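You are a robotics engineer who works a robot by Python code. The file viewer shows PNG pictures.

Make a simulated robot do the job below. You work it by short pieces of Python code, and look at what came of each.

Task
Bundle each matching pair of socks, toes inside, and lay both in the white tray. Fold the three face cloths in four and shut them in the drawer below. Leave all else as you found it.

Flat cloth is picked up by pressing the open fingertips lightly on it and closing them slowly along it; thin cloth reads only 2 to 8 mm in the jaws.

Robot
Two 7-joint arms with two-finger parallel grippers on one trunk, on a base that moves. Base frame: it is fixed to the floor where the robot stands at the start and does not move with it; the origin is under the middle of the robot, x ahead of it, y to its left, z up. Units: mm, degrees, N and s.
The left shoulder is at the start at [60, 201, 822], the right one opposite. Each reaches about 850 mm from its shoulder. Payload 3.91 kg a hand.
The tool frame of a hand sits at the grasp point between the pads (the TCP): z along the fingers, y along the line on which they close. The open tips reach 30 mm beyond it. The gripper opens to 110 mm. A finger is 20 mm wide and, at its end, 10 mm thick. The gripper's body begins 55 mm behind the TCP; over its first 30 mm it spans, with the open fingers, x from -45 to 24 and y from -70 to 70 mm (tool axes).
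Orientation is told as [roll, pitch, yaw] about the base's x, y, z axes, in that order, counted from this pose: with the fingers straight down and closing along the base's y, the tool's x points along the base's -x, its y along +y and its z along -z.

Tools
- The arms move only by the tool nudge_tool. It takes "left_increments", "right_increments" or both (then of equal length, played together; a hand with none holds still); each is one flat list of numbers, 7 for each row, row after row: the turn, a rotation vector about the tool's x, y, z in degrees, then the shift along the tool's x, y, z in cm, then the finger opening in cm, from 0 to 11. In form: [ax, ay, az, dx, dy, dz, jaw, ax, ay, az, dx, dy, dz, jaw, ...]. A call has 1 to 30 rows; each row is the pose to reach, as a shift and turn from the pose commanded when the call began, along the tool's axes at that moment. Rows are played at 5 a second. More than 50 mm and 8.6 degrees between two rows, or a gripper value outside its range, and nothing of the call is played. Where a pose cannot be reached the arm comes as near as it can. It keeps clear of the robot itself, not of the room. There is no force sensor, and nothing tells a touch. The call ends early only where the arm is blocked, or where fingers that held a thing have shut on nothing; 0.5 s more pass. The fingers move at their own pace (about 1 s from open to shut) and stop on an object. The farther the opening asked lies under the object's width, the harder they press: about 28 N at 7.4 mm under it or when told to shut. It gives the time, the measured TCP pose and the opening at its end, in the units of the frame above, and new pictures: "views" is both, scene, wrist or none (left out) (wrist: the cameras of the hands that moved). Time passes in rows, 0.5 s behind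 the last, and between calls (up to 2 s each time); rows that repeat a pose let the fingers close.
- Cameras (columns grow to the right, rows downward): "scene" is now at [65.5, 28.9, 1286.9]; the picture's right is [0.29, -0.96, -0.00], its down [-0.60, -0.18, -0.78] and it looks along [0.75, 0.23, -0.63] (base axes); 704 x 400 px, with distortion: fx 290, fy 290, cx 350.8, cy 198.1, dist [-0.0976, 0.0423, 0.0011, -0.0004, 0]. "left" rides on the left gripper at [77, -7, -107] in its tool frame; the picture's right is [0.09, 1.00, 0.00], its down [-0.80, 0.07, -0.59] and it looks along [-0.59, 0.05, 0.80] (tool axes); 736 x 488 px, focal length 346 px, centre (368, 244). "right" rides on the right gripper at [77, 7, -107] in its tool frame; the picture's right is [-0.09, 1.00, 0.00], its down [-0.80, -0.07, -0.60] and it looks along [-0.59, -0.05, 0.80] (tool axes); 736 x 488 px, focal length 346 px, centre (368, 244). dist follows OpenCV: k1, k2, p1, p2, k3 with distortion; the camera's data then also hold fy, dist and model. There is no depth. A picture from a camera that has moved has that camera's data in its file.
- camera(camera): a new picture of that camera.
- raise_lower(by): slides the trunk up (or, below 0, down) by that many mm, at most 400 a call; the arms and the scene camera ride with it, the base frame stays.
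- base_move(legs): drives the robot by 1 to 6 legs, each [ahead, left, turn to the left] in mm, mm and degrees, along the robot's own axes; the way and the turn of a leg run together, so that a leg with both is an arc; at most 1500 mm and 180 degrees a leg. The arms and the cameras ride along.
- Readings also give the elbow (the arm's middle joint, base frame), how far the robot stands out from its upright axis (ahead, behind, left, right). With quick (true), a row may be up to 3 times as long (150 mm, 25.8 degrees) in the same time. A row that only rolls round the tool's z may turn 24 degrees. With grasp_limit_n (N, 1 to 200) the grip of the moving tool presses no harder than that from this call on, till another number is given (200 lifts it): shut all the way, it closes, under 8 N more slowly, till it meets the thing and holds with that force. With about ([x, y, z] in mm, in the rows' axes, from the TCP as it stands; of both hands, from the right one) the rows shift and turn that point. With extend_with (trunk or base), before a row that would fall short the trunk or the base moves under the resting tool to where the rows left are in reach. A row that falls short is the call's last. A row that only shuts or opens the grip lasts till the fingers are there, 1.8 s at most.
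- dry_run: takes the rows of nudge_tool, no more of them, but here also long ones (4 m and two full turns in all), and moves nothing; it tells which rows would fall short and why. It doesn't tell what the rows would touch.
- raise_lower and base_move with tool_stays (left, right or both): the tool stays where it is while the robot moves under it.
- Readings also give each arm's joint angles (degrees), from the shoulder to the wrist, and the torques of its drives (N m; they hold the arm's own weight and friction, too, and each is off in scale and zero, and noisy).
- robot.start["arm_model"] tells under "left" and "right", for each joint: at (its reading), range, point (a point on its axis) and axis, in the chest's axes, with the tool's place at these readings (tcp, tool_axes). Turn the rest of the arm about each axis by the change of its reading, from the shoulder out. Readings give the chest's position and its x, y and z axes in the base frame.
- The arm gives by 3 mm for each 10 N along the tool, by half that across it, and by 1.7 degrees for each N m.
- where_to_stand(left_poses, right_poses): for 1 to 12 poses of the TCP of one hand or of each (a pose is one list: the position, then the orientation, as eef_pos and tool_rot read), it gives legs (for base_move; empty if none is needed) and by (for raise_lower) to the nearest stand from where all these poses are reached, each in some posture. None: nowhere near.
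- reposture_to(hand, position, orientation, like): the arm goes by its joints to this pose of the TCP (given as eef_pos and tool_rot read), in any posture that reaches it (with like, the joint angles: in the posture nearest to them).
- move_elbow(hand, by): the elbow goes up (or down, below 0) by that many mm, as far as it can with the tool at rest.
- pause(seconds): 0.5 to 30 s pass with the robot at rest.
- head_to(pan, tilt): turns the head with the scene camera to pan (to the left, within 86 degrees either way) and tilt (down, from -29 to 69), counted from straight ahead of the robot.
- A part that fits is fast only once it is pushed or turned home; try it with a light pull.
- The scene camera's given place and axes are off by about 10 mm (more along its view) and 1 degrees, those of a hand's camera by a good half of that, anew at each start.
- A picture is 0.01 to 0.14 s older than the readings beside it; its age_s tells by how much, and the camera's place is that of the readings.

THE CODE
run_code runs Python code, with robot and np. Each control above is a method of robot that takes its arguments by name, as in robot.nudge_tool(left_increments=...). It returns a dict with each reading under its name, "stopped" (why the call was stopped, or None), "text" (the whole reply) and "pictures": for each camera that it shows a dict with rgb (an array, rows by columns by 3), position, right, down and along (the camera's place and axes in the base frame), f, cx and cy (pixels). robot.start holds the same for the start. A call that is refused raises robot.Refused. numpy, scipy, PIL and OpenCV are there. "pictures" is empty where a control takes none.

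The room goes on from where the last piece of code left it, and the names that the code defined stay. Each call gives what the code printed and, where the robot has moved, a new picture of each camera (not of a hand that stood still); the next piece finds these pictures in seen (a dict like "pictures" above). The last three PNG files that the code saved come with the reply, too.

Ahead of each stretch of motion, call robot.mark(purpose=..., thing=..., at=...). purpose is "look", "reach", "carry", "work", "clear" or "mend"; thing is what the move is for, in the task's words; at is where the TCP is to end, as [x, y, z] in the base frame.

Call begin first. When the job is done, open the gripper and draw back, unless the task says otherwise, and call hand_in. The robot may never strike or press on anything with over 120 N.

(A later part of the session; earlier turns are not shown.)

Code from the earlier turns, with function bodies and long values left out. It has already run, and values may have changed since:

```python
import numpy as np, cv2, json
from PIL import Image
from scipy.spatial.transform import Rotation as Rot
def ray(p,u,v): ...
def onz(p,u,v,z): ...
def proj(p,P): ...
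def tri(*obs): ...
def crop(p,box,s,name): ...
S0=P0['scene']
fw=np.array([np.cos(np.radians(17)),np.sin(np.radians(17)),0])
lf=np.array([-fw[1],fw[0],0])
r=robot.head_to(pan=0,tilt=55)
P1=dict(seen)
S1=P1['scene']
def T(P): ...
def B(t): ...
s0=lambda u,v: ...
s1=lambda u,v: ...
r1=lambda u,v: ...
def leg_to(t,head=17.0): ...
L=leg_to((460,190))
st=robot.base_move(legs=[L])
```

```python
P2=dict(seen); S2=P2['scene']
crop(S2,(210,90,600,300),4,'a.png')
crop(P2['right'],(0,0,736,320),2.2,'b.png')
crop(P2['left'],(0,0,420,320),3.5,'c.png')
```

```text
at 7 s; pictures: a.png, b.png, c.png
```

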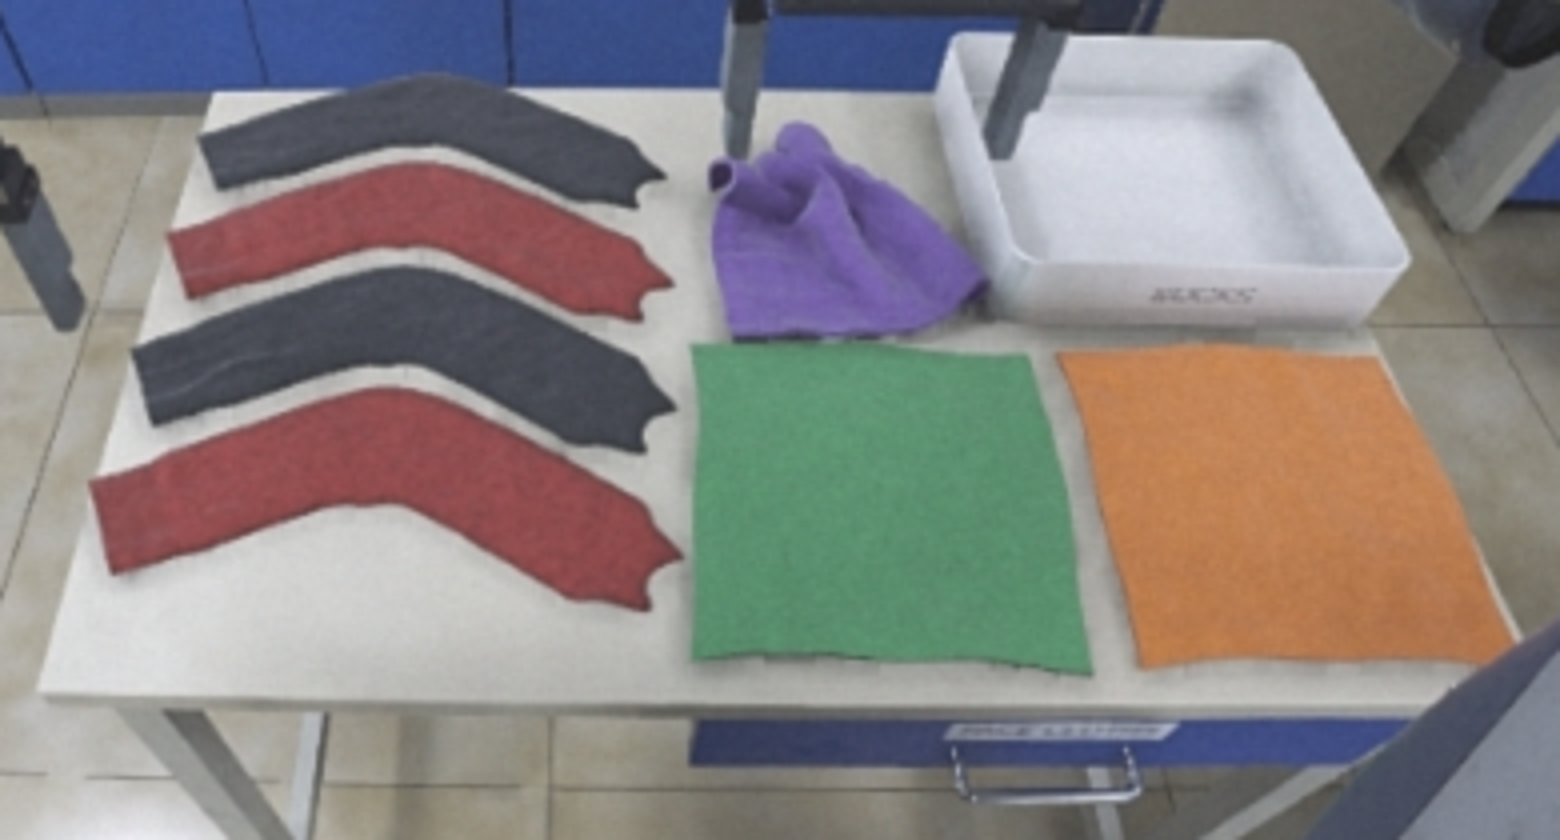

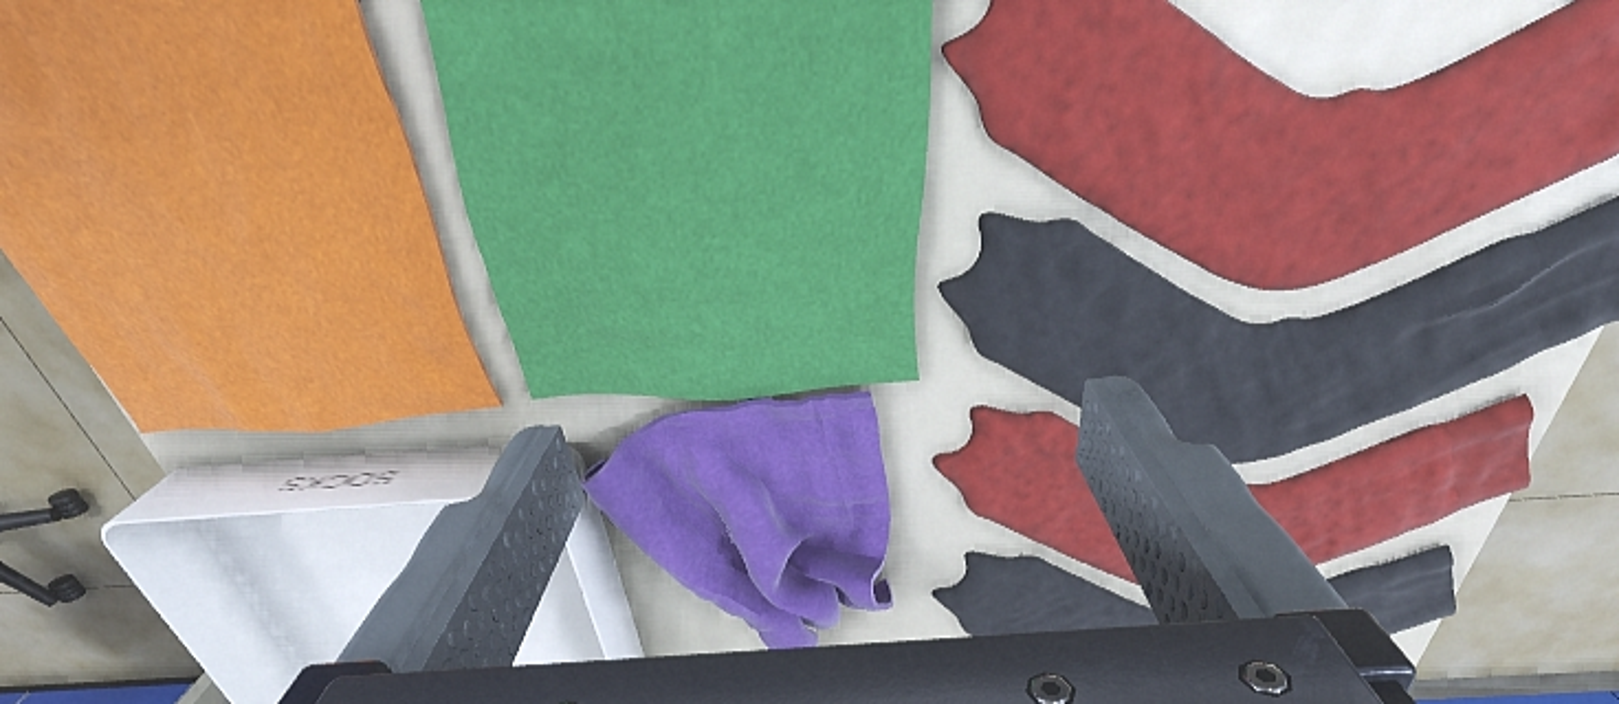

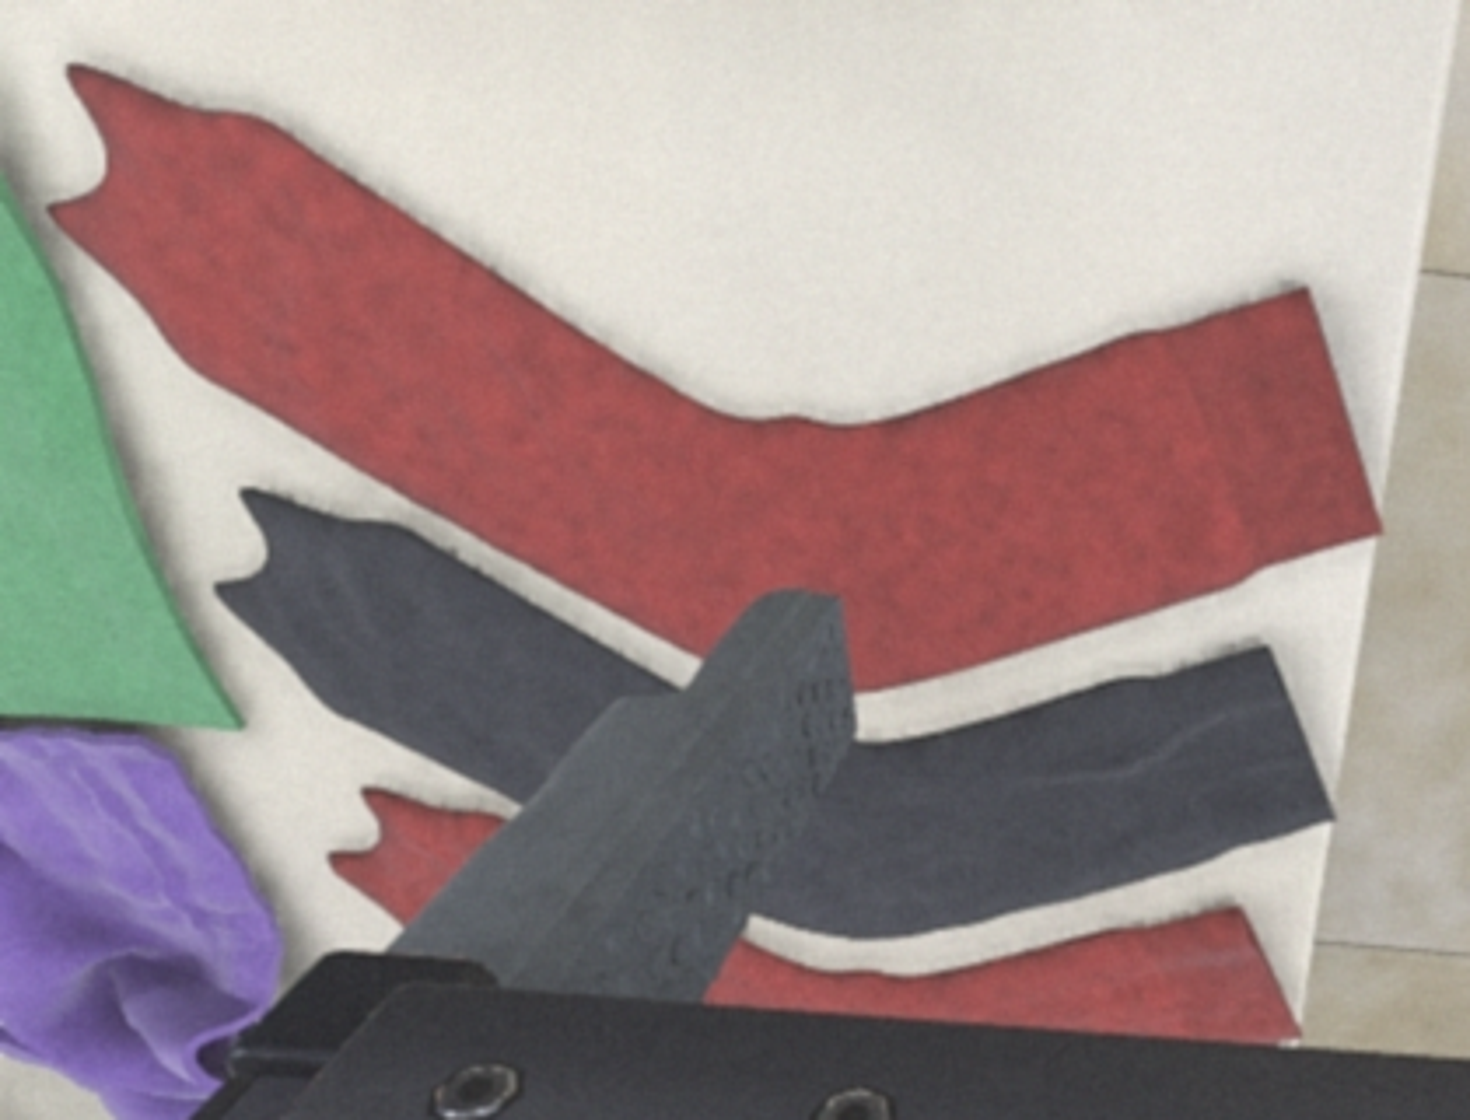

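```python
from scipy.optimize import least_squares
s2=lambda u,v:('scene',S2,1,210+u/4-.5,90+v/4-.5); r2=lambda u,v:('right',P2['right'],1,u/2.2-.5,v/2.2-.5); l2=lambda u,v:('left',P2['left'],1,u/3.5-.5,v/3.5-.5)
s0=lambda u,v:('scene',S0,0,190+u/5-.5,70+v/5-.5); s1=lambda u,v:('scene',S1,0,100+u/5-.5,20+v/5-.5); r1=lambda u,v:('right',P1['right'],0,536+u/4-.5,150+v/4-.5)
obs=dict(
gNL=[s0(612,517),s1(714,633),r1(710,294),s2(692,659)],
gNR=[s0(1023,523),s1(1086,564),s2(1093,674)],
gFL=[s0(665,330),s1(711,411),r1(598,705),s2(692,344),r2(918,380),l2(243,727)],
gFR=[s0(1002,332),s1(1029,349),s2(1028,354),r2(532,399)],
oFL=[s0(1031,332),s1(1062,342),s2(1058,353),r2(501,405)],
oFR=[s0(1361,330),s1(1360,287),s2(1381,358),r2(141,433)],
oNL=[s0(1077,521),s1(1135,547),s2(1142,668)],
t1=[s0(622,457),s1(705,566),r1(677,429),s2(684,556),r2(942,48),l2(48,208)],
t2=[s0(639,371),s1(696,462),r1(638,615),s2(677,407),r2(938,287),l2(214,587)],
t3=[s0(657,296),s1(690,369),r1(600,769),s2(675,284),r2(932,461),l2(328,858)],
t4=[s0(667,234),s1(684,287),r1(577,896),s2(667,177),r2(932,594)],
u1=[s2(649,610),l2(68,66)],u2=[s2(645,452),r2(983,214),l2(241,490)],u3=[s2(642,321),r2(973,407),l2(363,790)],u4=[s2(637,208),r2(966,553)],
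c1n=[s2(112,574),l2(1308,287),s1(141,708)],c1f=[s2(90,482),l2(1383,532)],
c2n=[s2(154,426),l2(1269,646)],c2f=[s2(132,350),l2(1335,820)],
c3n=[s2(189,299),l2(1241,907),r2(1529,395)],c3f=[s2(167,234),l2(1302,1037),r2(1529,487)],
c4n=[s2(219,190),r2(1450,545)],c4f=[s2(198,136),r2(1455,612)],
tNL=[s1(77,820),('left',P1['left'],0,666,245),s2(39,692)])
CAL={k:np.zeros(6) for k in ('scene','left','right')}
def corr(p,c):
    q=dict(p); M=np.stack([p['right'],p['down'],p['along']],1).astype(float)
    U,_,Vt=np.linalg.svd(M); M=U@Vt
    q['position']=np.array(p['position'])+M@c[3:]
    M=M@Rot.from_rotvec(np.radians(c[:3])).as_matrix()
    q['right'],q['down'],q['along']=M.T
    return q
names=list(obs)
def Rtool(rot): return Rot.from_euler('xyz',rot,degrees=True).as_matrix()@np.diag([-1.,1,-1])
def resid(x):
    C=dict(scene=x[0:6],left=x[6:12],right=x[12:18]); od=x[18:21]; z=x[21]; out=[]
    for i,n in enumerate(names):
        X=np.array([x[22+2*i],x[23+2*i],z-(3 if n=='tNL' else 0)])
        for cam,p,stn,u,v in obs[n]:
            Y=X if stn==1 else Rot.from_euler('z',od[2],degrees=True).apply(X)+[od[0],od[1],0]
            out+=list((proj(corr(p,C[cam]),Y)[0]-[u,v])/0.5)
    out+=list(x[0:3]/.7)+list(x[3:6]/7)+list(x[6:9]/.4)+list(x[9:12]/3.5)+list(x[12:15]/.4)+list(x[15:18]/3.5)+list(od/[3,3,.2])
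    return np.array(out)
x0=np.r_[np.zeros(21),810,np.concatenate([onz(obs[n][0][1],*obs[n][0][3:],810)[:2] for n in names])]
sol=least_squares(resid,x0,loss='soft_l1'); x=sol.x
cov=np.linalg.inv(sol.jac.T@sol.jac); sd=np.sqrt(np.diag(cov))
with np.printoptions(precision=2): print(x[:22],sd[:22],np.sqrt(np.mean(sol.fun**2)))
for i,n in enumerate(names): print(n,T([x[22+2*i],x[23+2*i],x[21]]))
for k in ('left','right'):
    R=Rtool(st[k+'_tool_rot']); p=np.array(st[k+'_eef_pos'])
    tips=[p+R@np.array([a,b,30]) for b in (-55,55) for a in (-10,10)]
    print(k,proj(P2[k],tips).tolist(),proj(S2,tips).tolist())
```

```text
[  0.29  -0.72   0.2   -0.47  -1.44   4.11   0.27  -0.27  -0.54   2.66   0.9   -3.25  -0.81  -0.85   0.14  -0.07  -5.38  -9.13  -0.44  -0.39   0.08
 801.22] [0.15 0.19 0.18 3.03 3.41 3.64 0.23 0.17 0.2  2.97 2.85 2.8  0.24 0.18 0.18 2.8  3.74 3.09 2.5  2.21 0.11 3.79] 0.7103544510025124
gNL [805.7 136.1 801.2]
gNR [ 796.3 -112.   801.2]
gFL [1055.4  124.2  801.2]
gFR [1049.2 -124.8  801.2]
oFL [1051.6 -147.   801.2]
oFR [1052.7 -396.3  801.2]
oNL [ 800.5 -145.1  801.2]
t1 [877.5 136.2 801.2]
t2 [996.8 136.3 801.2]
t3 [1116.1  134.   801.2]
t4 [1236.8  135.   801.2]
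u1 [838.8 159.8 801.2]
u2 [958.6 160.2 801.2]
u3 [1078.4  160.3  801.2]
u4 [1198.3  160.   801.2]
c1n [857.2 508.7 801.2]
c1f [930.2 542.8 801.2]
c2n [977.  508.5 801.2]
c2f [1049.1  542.   801.2]
c3n [1096.9  509.5  801.2]
c3f [1169.1  543.1  801.2]
c4n [1217.7  510.8  801.2]
c4f [1286.5  542.2  801.2]
tNL [775.5 537.5 801.2]
left [[247.40386063710469, 212.9512530763754], [241.85466704990245, 172.71699730980845], [482.0845892680617, 230.45965311640663], [494.9186077507093, 193.09756712587986]] [[221.63546951899207, 160.1782062521344], [218.85486947854673, 168.12204023534935], [166.86037991875978, 160.93239553571868], [163.00127204964954, 168.77181146780512]]
right [[254.95956729868857, 229.63523972325171], [242.21772985579761, 192.1967647278455], [489.7326701254246, 212.2484073536759], [495.3580279450834, 171.9149697977777]] [[449.39637143570974, 119.54528439629773], [451.6132787844977, 126.63787895035286], [391.4812399010892, 118.7615569884052], [392.4102210033027, 125.88018267178664]]
at 7 s; pictures: none, as the robot has not moved
```

```python
CAL=dict(scene=x[0:6].copy(),left=x[6:12].copy(),right=x[12:18].copy()); ZT=799.0
def C(pics,k): return corr(pics[k],CAL[k])
def top(p,f0=740,f1=1360,l0=-440,l1=580,z=802,s=1.5,name=None,grid=50,pts=()):
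    H=int((f1-f0)*s);W=int((l1-l0)*s)
    F,Lf=np.meshgrid(f1-(np.arange(H)+.5)/s,l1-(np.arange(W)+.5)/s,indexing='ij')
    P=F.reshape(-1,1)*fw+Lf.reshape(-1,1)*lf+[0,0,z]
    uv=proj(p,P); uv[((P-p['position'])@p['along'])<10]=-99
    uv=uv.reshape(H,W,2).astype(np.float32)
    im=cv2.remap(np.ascontiguousarray(p['rgb']),uv[...,0],uv[...,1],cv2.INTER_CUBIC)
    if grid:
        ov=im.copy()
        for f in range(int(np.ceil(f0/grid))*grid,int(f1),grid):
            y=int((f1-f)*s); cv2.line(ov,(0,y),(W,y),(255,255,0),1); cv2.putText(im,str(f),(2,y-2),0,.45,(255,0,255),1,cv2.LINE_AA); cv2.putText(ov,str(f),(2,y-2),0,.45,(255,0,255),1,cv2.LINE_AA)
        for l in range(int(np.ceil(l0/grid))*grid,int(l1),grid):
            xx=int((l1-l)*s); cv2.line(ov,(xx,0),(xx,H),(255,255,0),1); cv2.putText(im,str(l),(xx+2,H-4),0,.45,(255,0,255),1,cv2.LINE_AA); cv2.putText(ov,str(l),(xx+2,H-4),0,.45,(255,0,255),1,cv2.LINE_AA)
        im=cv2.addWeighted(im,.72,ov,.28,0)
    for q in pts: cv2.circle(im,(int((l1-q[1])*s),int((f1-q[0])*s)),4,(0,255,255),1,cv2.LINE_AA)
    if name: Image.fromarray(im).save(name)
    return im
top(C(P2,'scene'),name='a.png');top(C(P2,'right'),name='b.png');None
```

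```text
at 7 s; pictures: a.png, b.png
```

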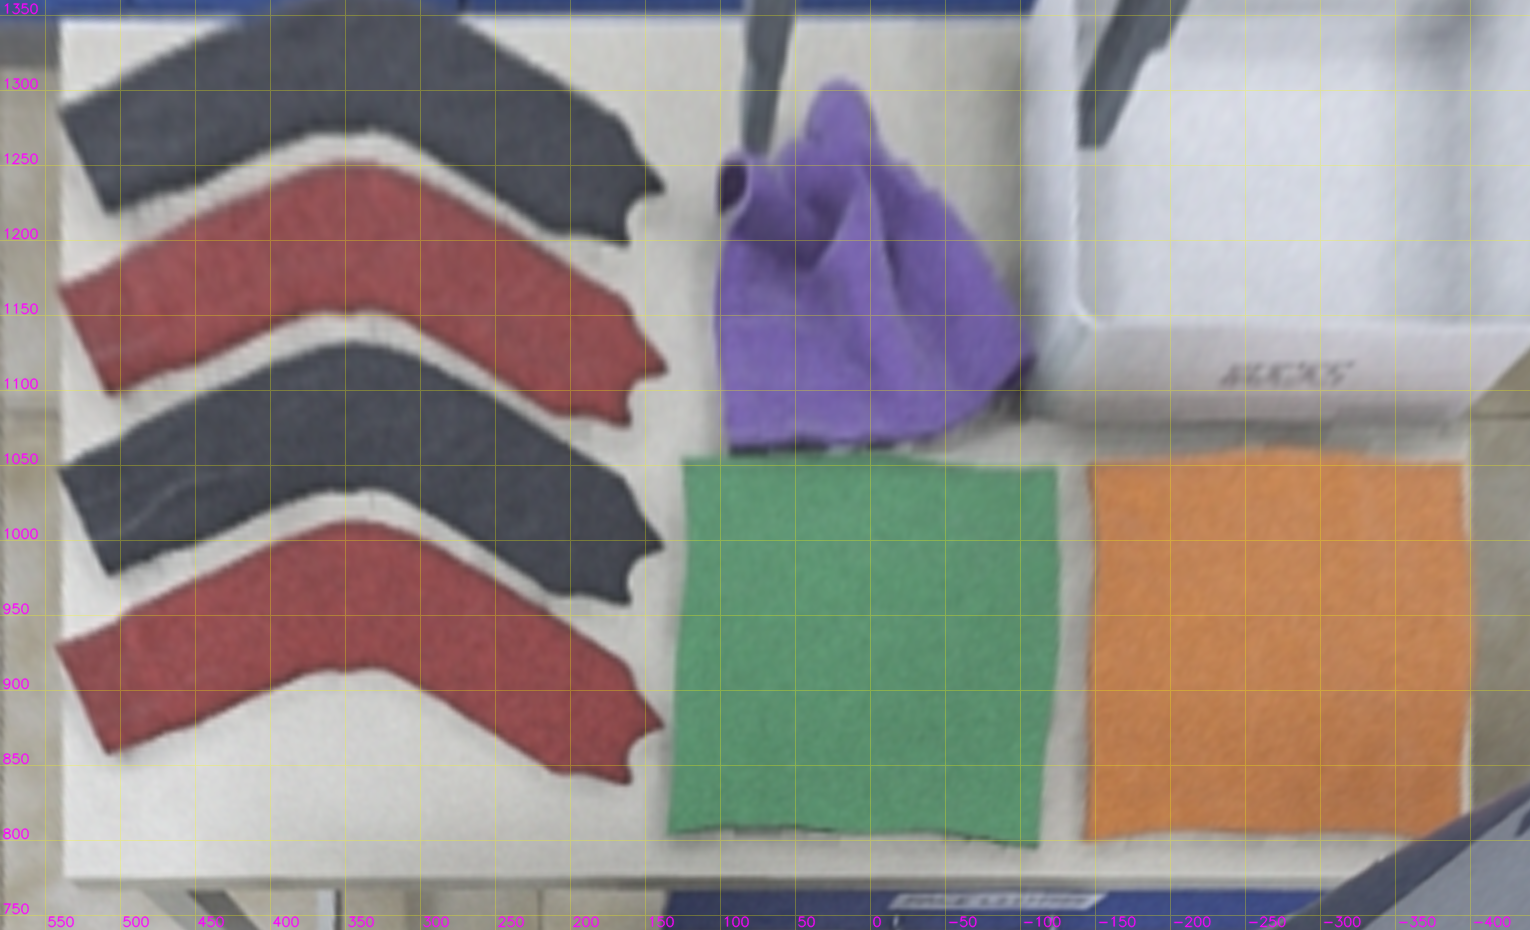

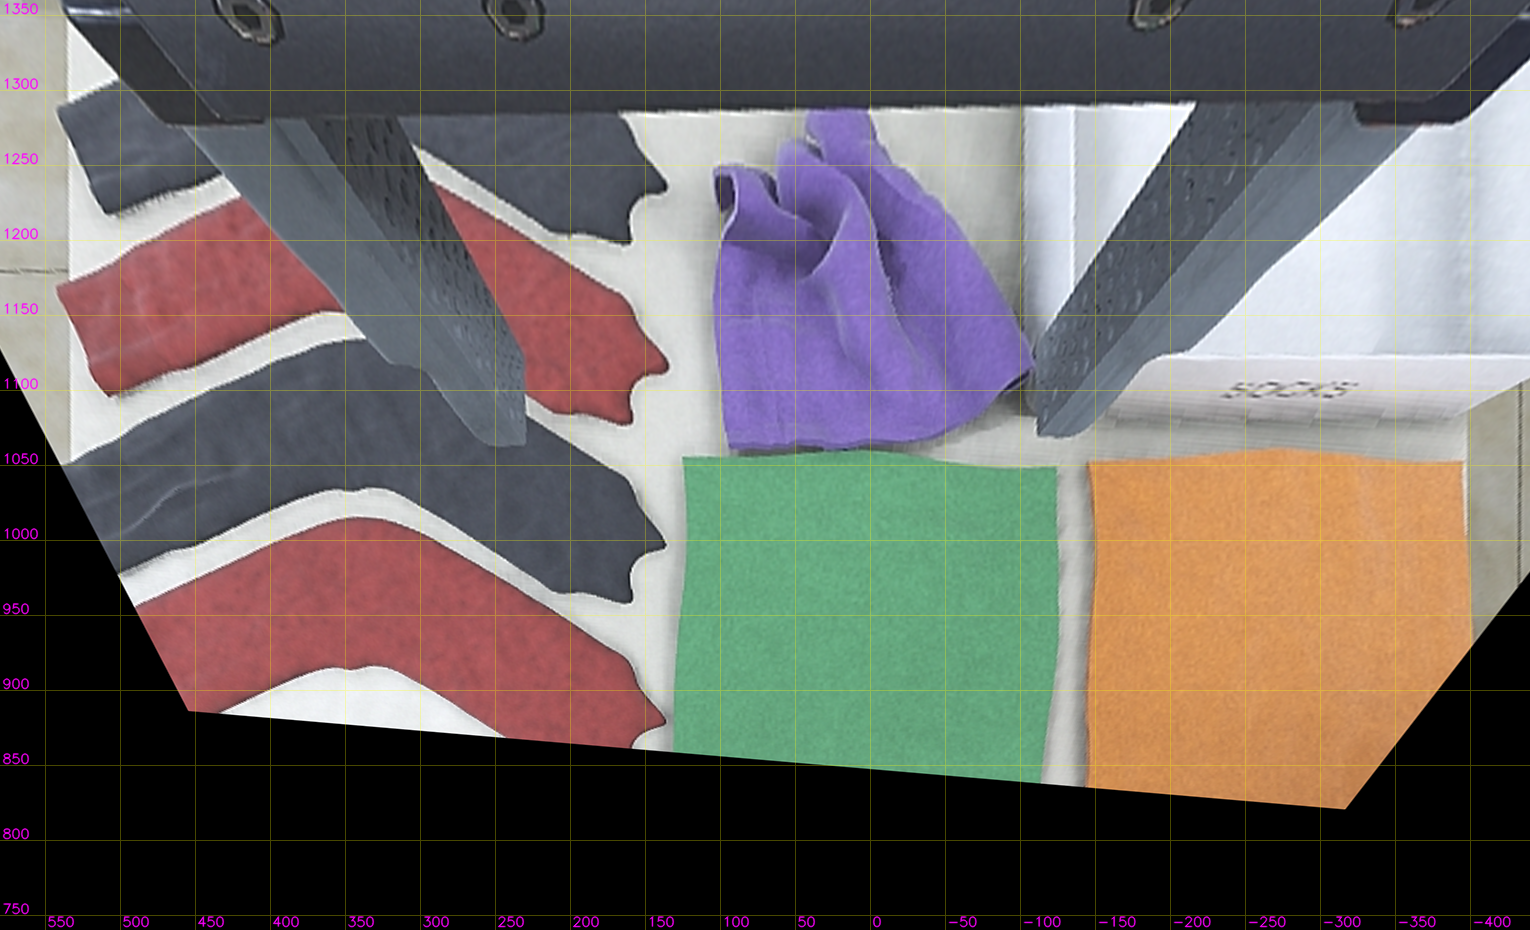

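```python
from scipy.interpolate import PchipInterpolator
D0=np.diag([-1.,1,-1])
def RR(yaw,t=0,r=0): return Rot.from_euler('ZYX',[17+yaw,-t,r],degrees=True).as_matrix()@D0
def ang(R):
    a=Rot.from_matrix(R@D0).as_euler('ZYX',degrees=True); return np.array([(a[0]-17+180)%360-180,-a[1],a[2]])
# state vector of a hand: fingertip (fw,lf,z), yaw,tilt,roll, jaw mm
def meas(h,r=None):
    r=r or st; R=Rtool(r[h+'_tool_rot']); return np.r_[T(np.array(r[h+'_eef_pos'])+R[:,2]*30),ang(R),r[h+'_opening']]
def pose(v): R=RR(*v[3:6]); return B(v[:3])-R[:,2]*30,R
CMD={}
def sync(*hs):
    for h in hs or ('left','right'):
        j=CMD[h][6] if h in CMD else 110.; CMD[h]=meas(h); CMD[h][6]=j
def traj(h,wps):
    ts=[0];vs=[CMD[h].copy()]
    for n,v in wps:
        w=vs[-1].copy()
        for i,a in enumerate(v):
            if a is not None: w[i]=a
        ts.append(ts[-1]+n);vs.append(w)
    f=PchipInterpolator([-1]+ts+[ts[-1]+1],[vs[0]]+vs+[vs[-1]],axis=0)
    return f(np.arange(1,ts[-1]+1))
def rows(h,V,c=None):
    p0,R0=pose(CMD[h] if c is None else c); out=[]; pp,Rp=p0,R0; mx=[0,0]
    for v in V:
        p,R=pose(v); out+=list(Rot.from_matrix(R0.T@R).as_rotvec(degrees=True))+list(R0.T@(p-p0)/10)+[float(np.clip(v[6],0,110))/10]
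        mx=[max(mx[0],np.linalg.norm(p-pp)),max(mx[1],np.degrees(Rot.from_matrix(Rp.T@R).magnitude()))]; pp,Rp=p,R
    return [float(a) for a in out],mx
def show(r=None):
    r=r or st
    print('t',r['clock'],'stopped',r['stopped'],'chest z',r['chest position'][2])
    for h in ('left','right'):
        print(' ',h,meas(h,r),'err',(meas(h,r)-CMD[h])[:3],'q',np.round(r[h+'_joint angles']).astype(int).tolist(),'tq',r[h+'_joint torques'][:6])
def go(left=None,right=None,dry=False,quiet=False,**kw):
    global st
    V={h:(w if isinstance(w,np.ndarray) else traj(h,w)) for h,w in (('left',left),('right',right)) if w is not None}
    n=max(len(v) for v in V.values())
    V={h:np.vstack([v]+[v[-1:]]*(n-len(v))) for h,v in V.items()}
    A={}
    for h in V:
        A[h+'_increments'],mx=rows(h,V[h])
        if dry or mx[0]>50 or mx[1]>8.6: print(h,n,'rows, max step',np.array(mx))
    if dry:
        r=robot.dry_run(**A); print(r['text'][:900]); return r
    st=robot.nudge_tool(**A,**kw)
    for h in V: CMD[h]=V[h][-1].copy()
    if st['stopped']: print('STOPPED',st['text'])
    if not quiet: show()
    return st
def mark(purpose,thing,v): robot.mark(purpose=purpose,thing=thing,at=[float(a) for a in pose(np.r_[v,np.zeros(7)][:7])[0]])
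def drive(t,head=17.0,**kw):
    global st
    st=robot.base_move(legs=[leg_to(t,head)],**kw); sync(); print('base',T(st['robot x, y, heading']),st['stopped']); show()
N=None
sync()
mark('reach','red sock',meas('left')[:3]+[89,-68,0])
drive((540,130))
print(st['stands out'])
```

```text
base [542.8 124.8  17. ] None
t 9.0 stopped None chest z 1022.2
  left [ 956.4  430.9 1059.     0.1   -0.2   -0.1  110. ] err [0. 0. 0.] q [-1, 7, -1, 91, -20, 82, 3] tq [-2.2, -9.46, 1.9, -6.08, 0.1, 0.03]
  right [1016.4   -1.3 1106.6    0.    -0.1   -0.   110. ] err [0. 0. 0.] q [-18, 24, 8, 72, -21, 93, 26] tq [-3.2, -11.76, 0.53, -7.97, 0.1, 0.02]
[520.0, 290.0, 380.0, 340.0]
at 9 s; pictures: scene, right, left
```

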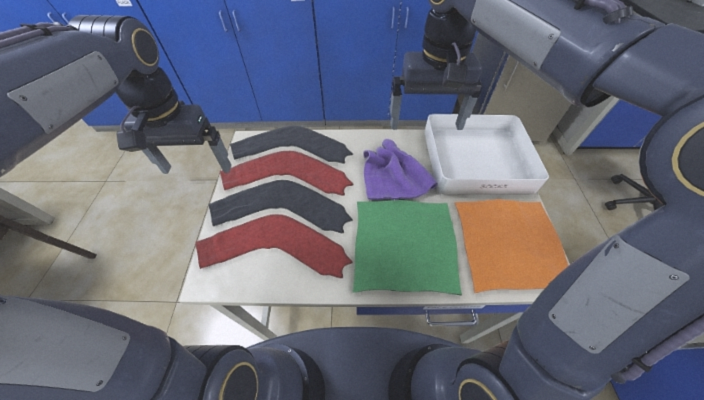

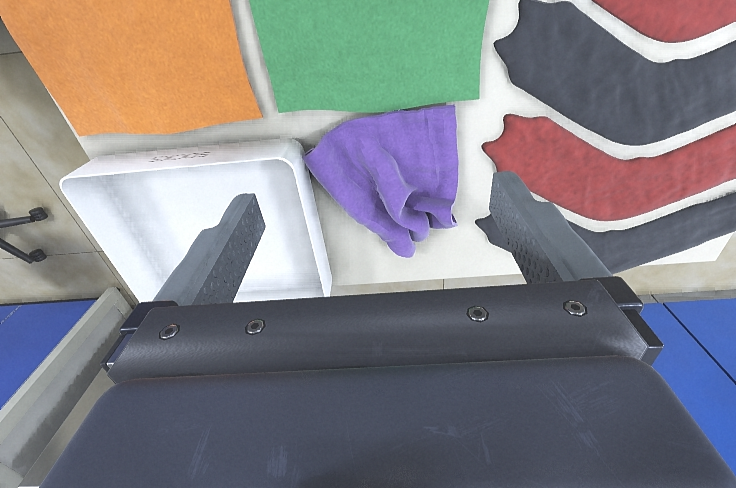

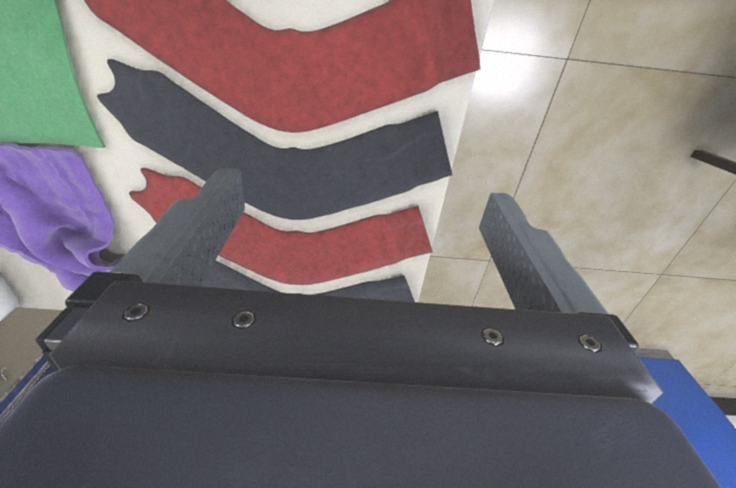

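```python
P3=dict(seen)
mark('reach','red sock',[1152,485,835])
L=[(12,[1152,485,835,25,0,0,50])]; R=[(12,[1126,196,835,-30,0,0,50])]
go(L,R,dry=True); go(L,R)
```

```text
left 12 rows, max step [37.4  3.1]
right 12 rows, max step [43.7  3.7]
every row is in reach
t 12.6 stopped None chest z 1022.2
  left [1150.6  484.4  836.8   25.     0.1   -0.2   51.4] err [-1.4 -0.6  1.8] q [9, 52, -8, 58, -14, 65, 17] tq [-5.93, -17.95, 1.08, -5.76, 0.07, -0.13]
  right [1124.5  195.2  835.5  -29.9    0.    -0.2   51. ] err [-1.5 -0.8  0.5] q [-27, 70, 0, 51, -19, 69, 66] tq [-4.47, -19.67, 0.33, -7.99, -0.01, -0.16]
at 13 s; pictures: scene, right, left
```

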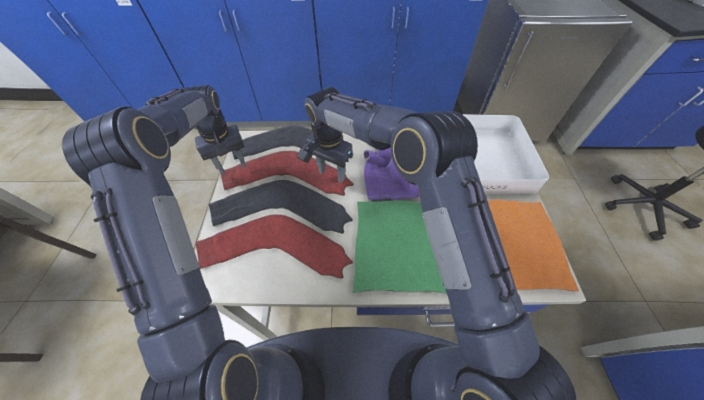

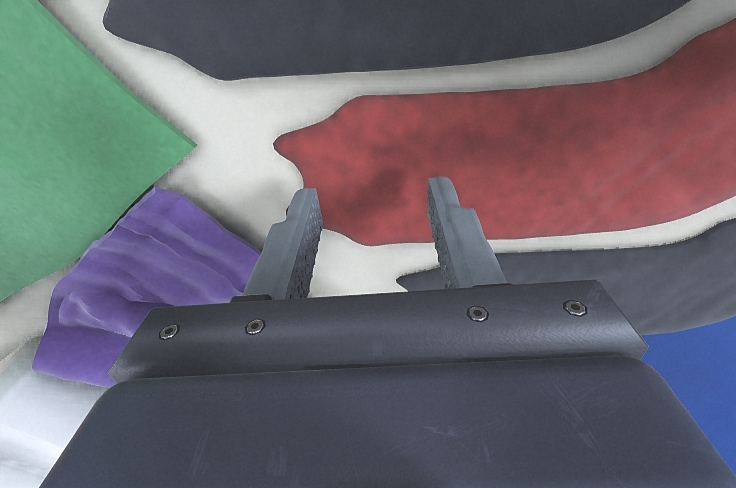

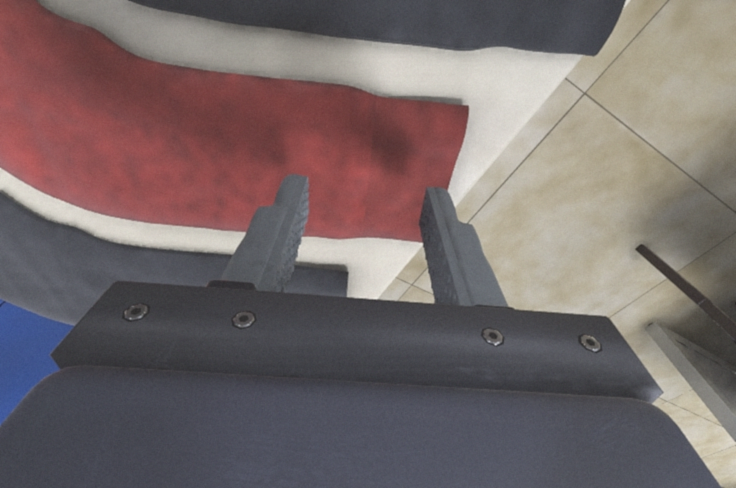

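```python
P4=dict(seen); st4=st
crop(P4['right'],(130,110,490,310),4,'a.png')
crop(P4['left'],(250,30,620,300),4,'b.png')
for k in ('left','right'):
    R=Rtool(st[k+'_tool_rot']); p=np.array(st[k+'_eef_pos']); w=st[k+'_opening']/2
    tips=[p+R@np.array([a,b,30]) for b in (-w,w) for a in (10,-10)]
    print(k,proj(C(P4,k),tips).round(1).tolist())
for n,k,u,v in [('c3n','left',468,106),('c2f','left',596,55),('c4n','left',348,265),('u3','right',274,145),('gFL','right',197,145),('u4','right',397,280)]:
    i=names.index(n); print(n,T([x[22+2*i],x[23+2*i],x[21]]),T(onz(C(P4,k),u,v,801)))
```

```text
left [[308.2, 179.3], [308.6, 217.9], [423.8, 189.5], [416.0, 226.8]]
right [[316.7, 197.0], [324.2, 232.0], [427.4, 187.8], [427.2, 224.2]]
c3n [1096.9  509.5  801.2] [1096.1  509.9  801. ]
c2f [1049.1  542.   801.2] [1050.4  544.6  801. ]
c4n [1217.7  510.8  801.2] [1213.7  507.5  801. ]
u3 [1078.4  160.3  801.2] [1078.8  163.4  801. ]
gFL [1055.4  124.2  801.2] [1055.3  130.2  801. ]
u4 [1198.3  160.   801.2] [1197.   164.1  801. ]
at 13 s; pictures: a.png, b.png
```

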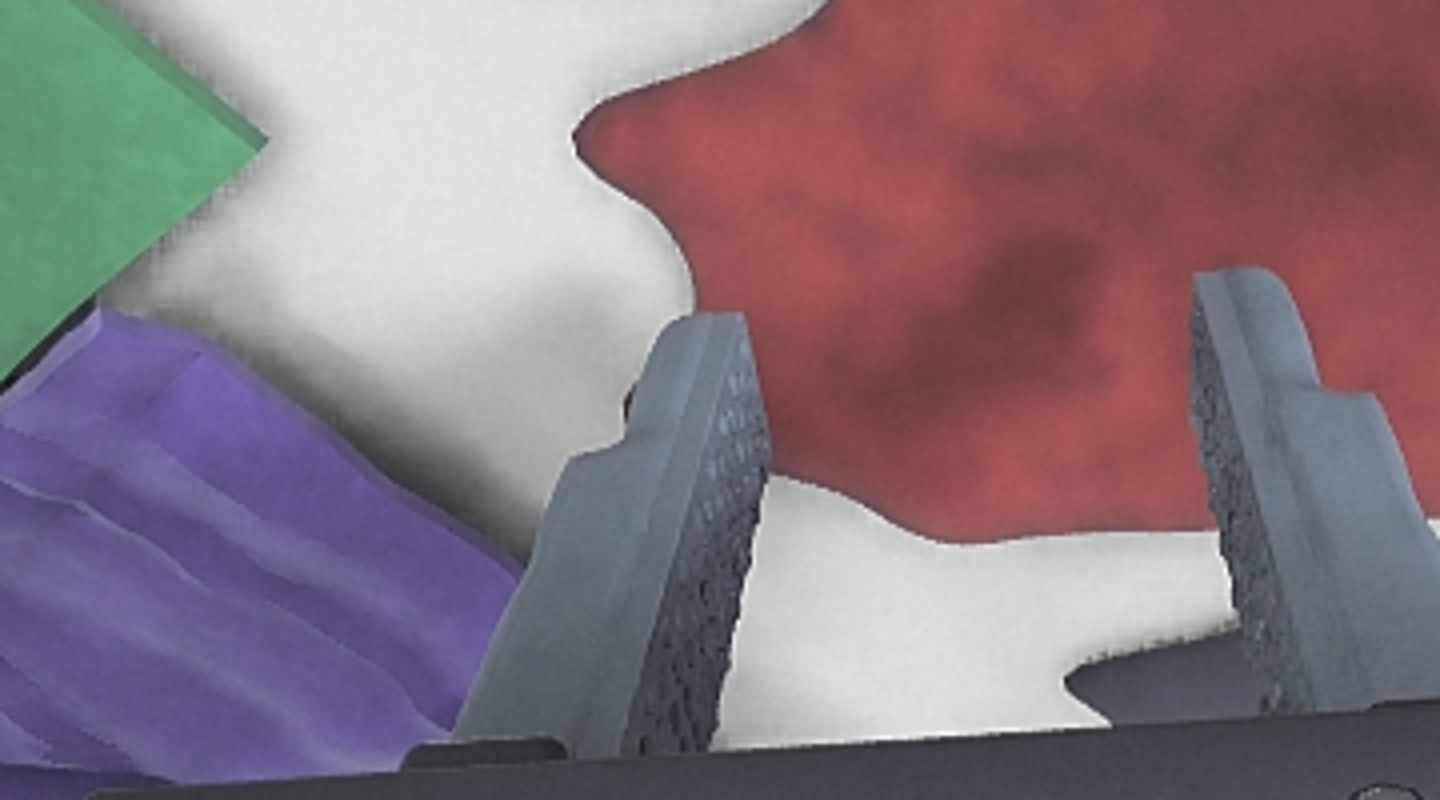

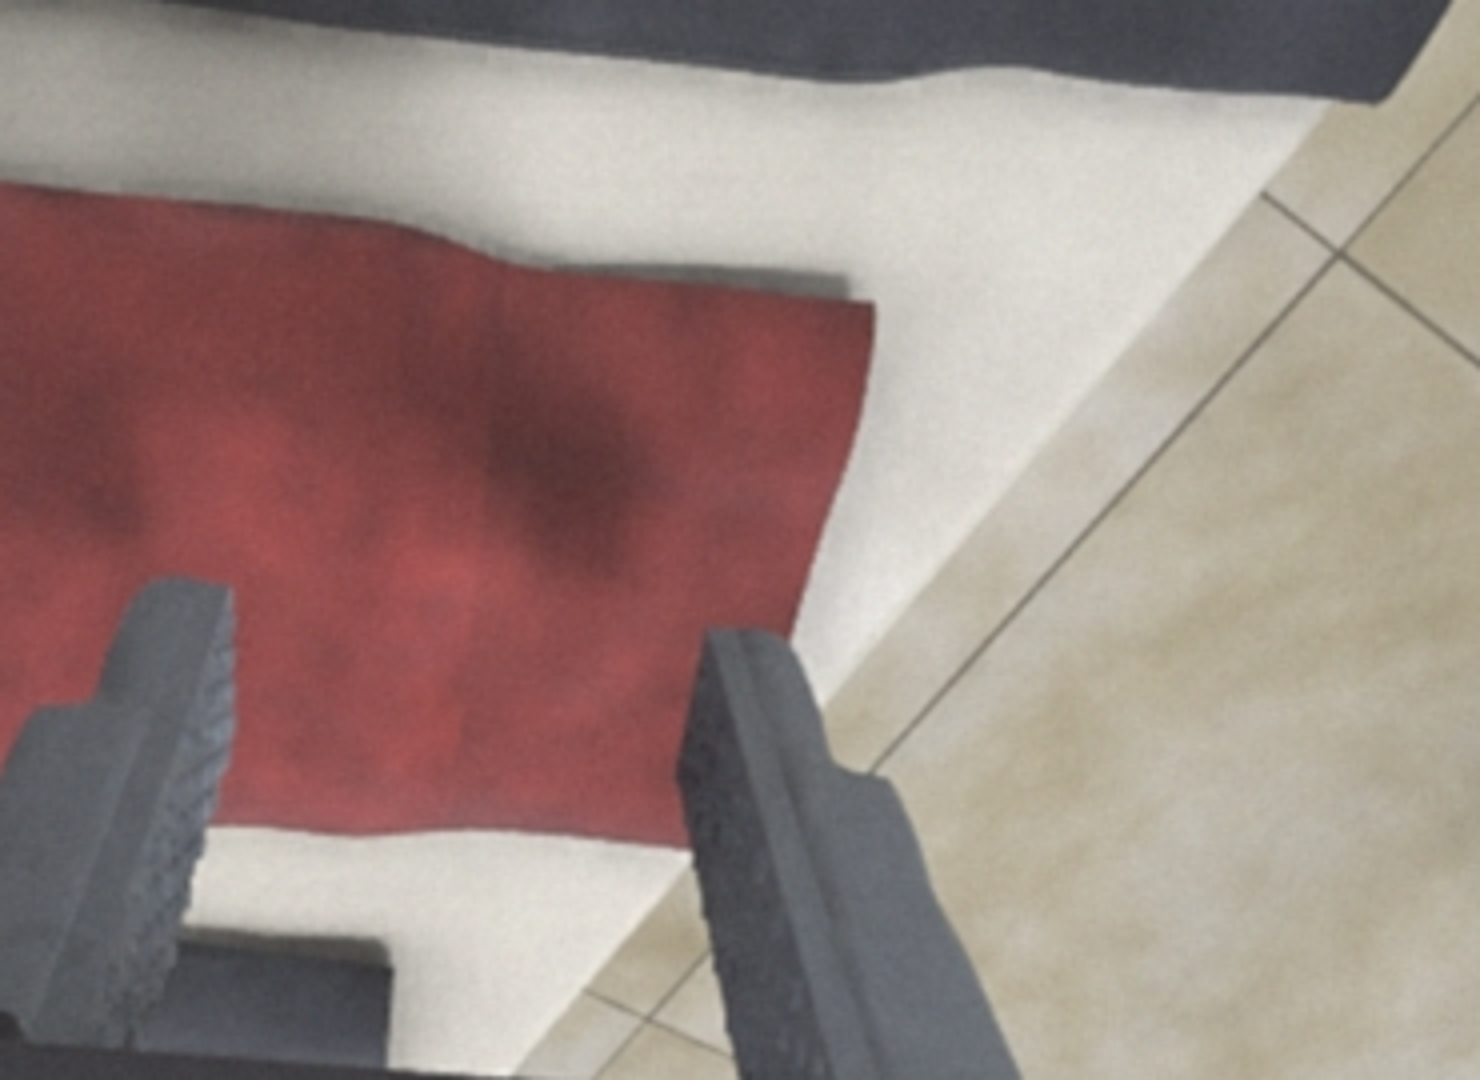

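```python
r4=lambda u,v:('right',P4['right'],2,u,v); l4=lambda u,v:('left',P4['left'],2,u,v); r3=lambda u,v:('right',P3['right'],2,u,v); l3=lambda u,v:('left',P3['left'],2,u,v)
obs['c3n']+=[l4(468.3,105.3),l3(419,206)];obs['c2f']+=[l4(595.5,55.5),l3(451,175)];obs['c4n']+=[l4(347.5,271.5)];obs['c2n']+=[l3(437,111)];obs['c3f']+=[l3(431,251)]
obs['u3']+=[r4(273,144.5),r3(505,115),l3(142,167)];obs['gFL']+=[r4(197,145),r3(482,100),l3(104,146)];obs['u4']+=[r4(395.5,280)]
obs['gFR']+=[r3(279,112)];obs['oFL']+=[r3(263,117)];obs['oFR']+=[r3(79,135)];obs['t2']+=[r3(494,44),l3(97,97)];obs['t3']+=[r3(482,147),l3(129,193)];obs['t4']+=[r3(475,221)];obs['u2']+=[l3(108,60)];obs['c1f']+=[l3(479,70)]
tipobs=dict(right=[(315,187.8),(322,222),(428,177.5),(427,213)],left=[(307.5,176),(308.3,211),(426,187),(419,223)])
def resid(x):
    Cc=dict(scene=x[0:6],left=x[6:12],right=x[12:18]); ods={0:x[18:21],1:x[-3:],2:np.zeros(3)}; z=x[21]; out=[]
    for i,n in enumerate(names):
        X=np.array([x[22+2*i],x[23+2*i],z-(3 if n=='tNL' else 0)])
        for cam,p,stn,u,v in obs[n]:
            od=ods[stn]; Y=Rot.from_euler('z',od[2],degrees=True).apply(X)+[od[0],od[1],0]
            out+=list((proj(corr(p,Cc[cam]),Y)[0]-[u,v])/(0.5 if stn<2 else 1.))
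    for k in tipobs:
        R=Rtool(st4[k+'_tool_rot']); p=np.array(st4[k+'_eef_pos']); w=st4[k+'_opening']/2
        out+=list((proj(corr(P4[k],Cc[k]),[p+R@np.array([a,b,30]) for b in (-w,w) for a in (9.5,-9.5)])-tipobs[k]).ravel()/1.5)
    out+=list(x[0:3]/.7)+list(x[3:6]/7)+list(x[6:9]/.4)+list(x[9:12]/3.5)+list(x[12:15]/.4)+list(x[15:18]/3.5)+list(x[18:21]/[3,3,.2])+list(x[-3:]/[2,2,.1])
    return np.array(out)
sol=least_squares(resid,np.r_[x[:22+2*len(names)],0,0,0],loss='soft_l1'); x=sol.x
sd=np.sqrt(np.diag(np.linalg.inv(sol.jac.T@sol.jac)))
with np.printoptions(precision=2): print(x[:22],x[-3:],sd[:22],np.sqrt(np.mean(sol.fun**2)),sol.fun[-40:-24])
CAL=dict(scene=x[0:6].copy(),left=x[6:12].copy(),right=x[12:18].copy())
for i,n in enumerate(names): print(n,T([x[22+2*i],x[23+2*i],x[21]]),end='; ')
```

```text
[  0.2   -0.93   0.02   1.68  -5.43   6.72   0.23  -0.06  -0.75   1.69   2.46  -2.03  -0.57  -0.62  -0.02  -0.29  -0.21  -6.72  -2.73  -0.53   0.1
 801.51] [-0.2  -0.43  0.02] [0.14 0.15 0.11 2.2  2.16 1.89 0.12 0.1  0.11 0.57 0.59 1.26 0.14 0.1  0.12 0.47 0.58 1.43 1.66 1.92 0.11 1.22] 0.8066399192022395 [ 0.15 -0.36  0.29 -0.08 -0.39  0.4   0.07  0.69  0.97 -0.17  0.5   1.32 -0.58 -0.26 -1.09 -0.32]
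gNL [810.  136.5 801.5]; gNR [ 801.5 -111.5  801.5]; gFL [1059.4  125.8  801.5]; gFR [1053.6 -123.2  801.5]; oFL [1056.4 -145.3  801.5]; oFR [1057.9 -393.9  801.5]; oNL [ 806.  -144.6  801.5]; t1 [881.8 136.8 801.5]; t2 [1001.1  137.2  801.5]; t3 [1120.1  135.5  801.5]; t4 [1239.7  136.7  801.5]; u1 [843.2 160.1 801.5]; u2 [962.8 161.1 801.5]; u3 [1082.5  161.1  801.5]; u4 [1201.   161.4  801.5]; c1n [859.9 508.6 801.5]; c1f [933.  543.  801.5]; c2n [979.4 508.9 801.5]; c2f [1052.1  543.6  801.5]; c3n [1098.3  510.3  801.5]; c3f [1171.3  544.3  801.5]; c4n [1220.   511.2  801.5]; c4f [1288.4  544.   801.5]; tNL [778.3 537.5 801.5];
at 13 s; pictures: none, as the robot has not moved
```

```python
mark('reach','red sock',[1155,486,799])
go([(5,[1155,486,797.5])],[(5,[1130,198,798.5])])
```

```text
t 14.4 stopped None chest z 1022.3
  left [1153.9  485.8  802.4   25.     0.2   -0.1   49.1] err [-1.1 -0.2  4.9] q [11, 56, -8, 58, -14, 62, 16] tq [-4.6, -14.83, 0.56, -3.8, 0.21, -0.23]
  right [1129.1  197.8  802.3  -29.9   -0.     0.1   49.7] err [-0.9 -0.2  3.8] q [-26, 74, 0, 50, -19, 66, 65] tq [-3.59, -15.93, -0.32, -5.9, 0.02, -0.03]
at 14 s; pictures: scene, right, left
```

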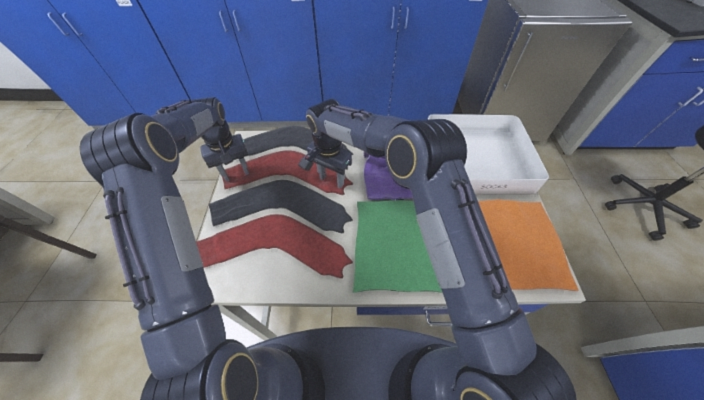

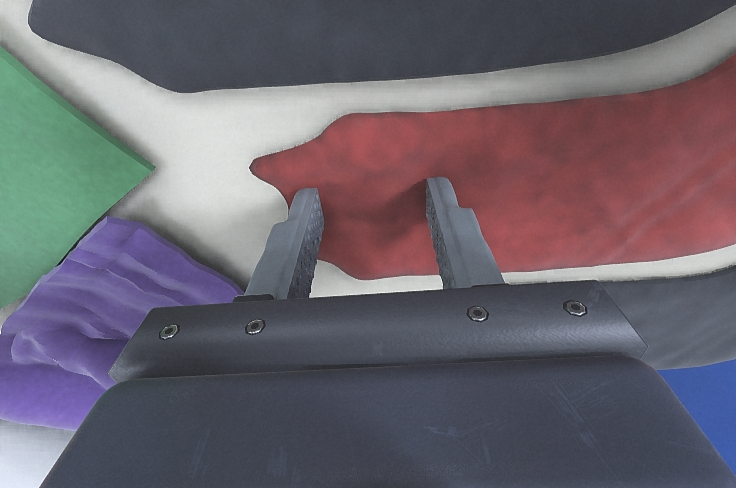

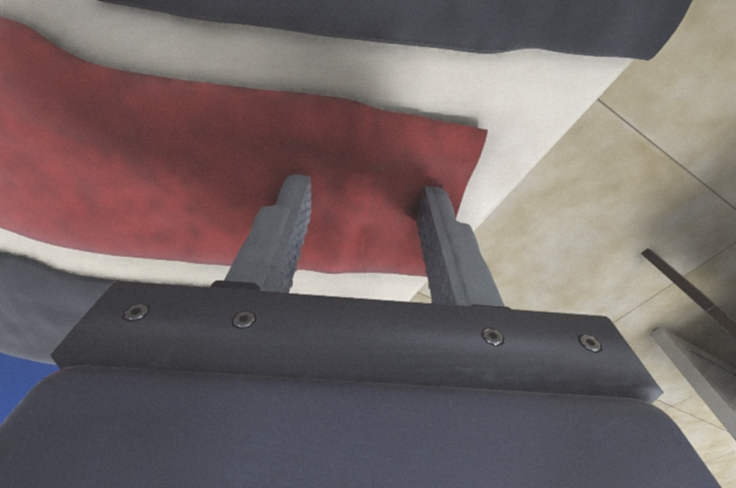

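```python
mark('reach','red sock',[1155,486,800])
w=[(7,[N,N,799.5,N,N,N,0])]
go([(7,[N,N,798.5,N,N,N,0])],w)
```

```text
t 23.0 stopped None chest z 1022.2
  left [1154.5  484.3  802.4   24.7   -0.     0.     3.8] err [-0.5 -1.7  3.9] q [10, 56, -8, 58, -14, 62, 16] tq [-3.21, -15.36, -0.21, -3.87, -0.35, -0.03]
  right [1129.1  198.8  802.5  -29.9    0.1    0.3    4.3] err [-0.9  0.8  3. ] q [-27, 73, 0, 50, -19, 66, 65] tq [-2.94, -17.86, -0.76, -5.64, -0.35, 0.4]
at 23 s; pictures: scene, right, left
```

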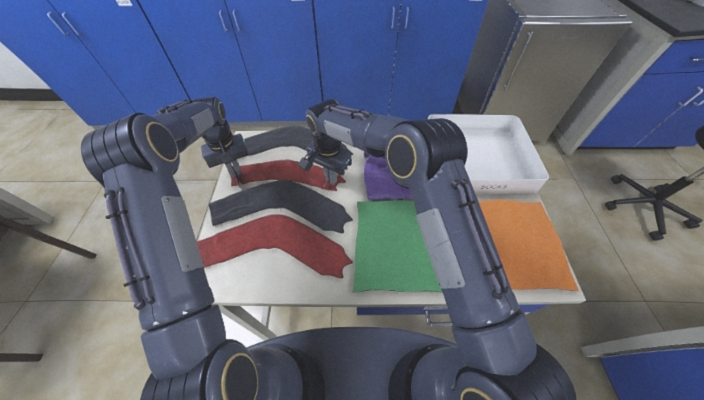

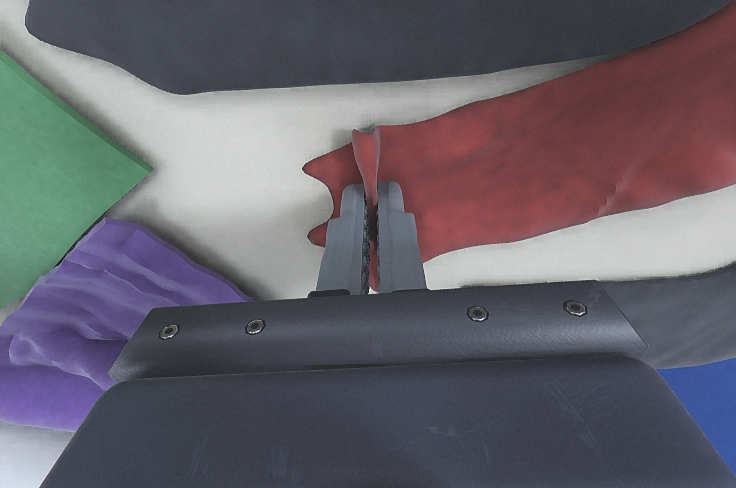

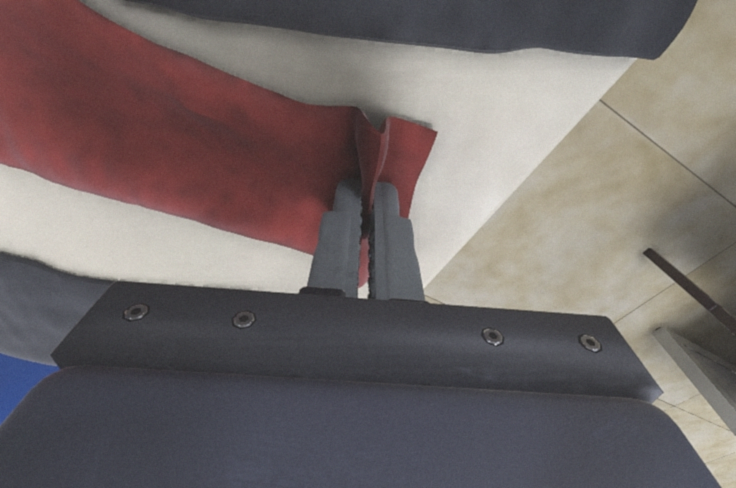

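```python
mark('carry','red sock',[955,468,870])
L=[(4,[1145,473,885]),(4,[1050,471,915]),(5,[950,468,870])]
R=[(4,[1121,210,885]),(4,[1027,212,915]),(5,[927,215,870])]
go(L,R)
top(C({'scene':robot.camera(camera='scene')['pictures']['scene']},'scene'),l0=50,name='a.png',s=1.5);None
```

```text
t 26.0 stopped None chest z 1022.4
  left [948.5 467.5 871.1  24.8  -0.1   0.2   3.8] err [-1.5 -0.5  1.1] q [6, 20, -13, 109, -20, 48, 21] tq [-2.82, -10.78, 1.19, -4.88, 0.0, -0.09]
  right [925.4 214.  870.7 -29.9   0.1   0.    4.2] err [-1.6 -1.   0.7] q [-42, 47, 1, 96, -19, 53, 87] tq [-2.69, -13.39, 0.88, -6.62, 0.09, -0.05]
at 26 s; pictures: scene, right, left, a.png
```

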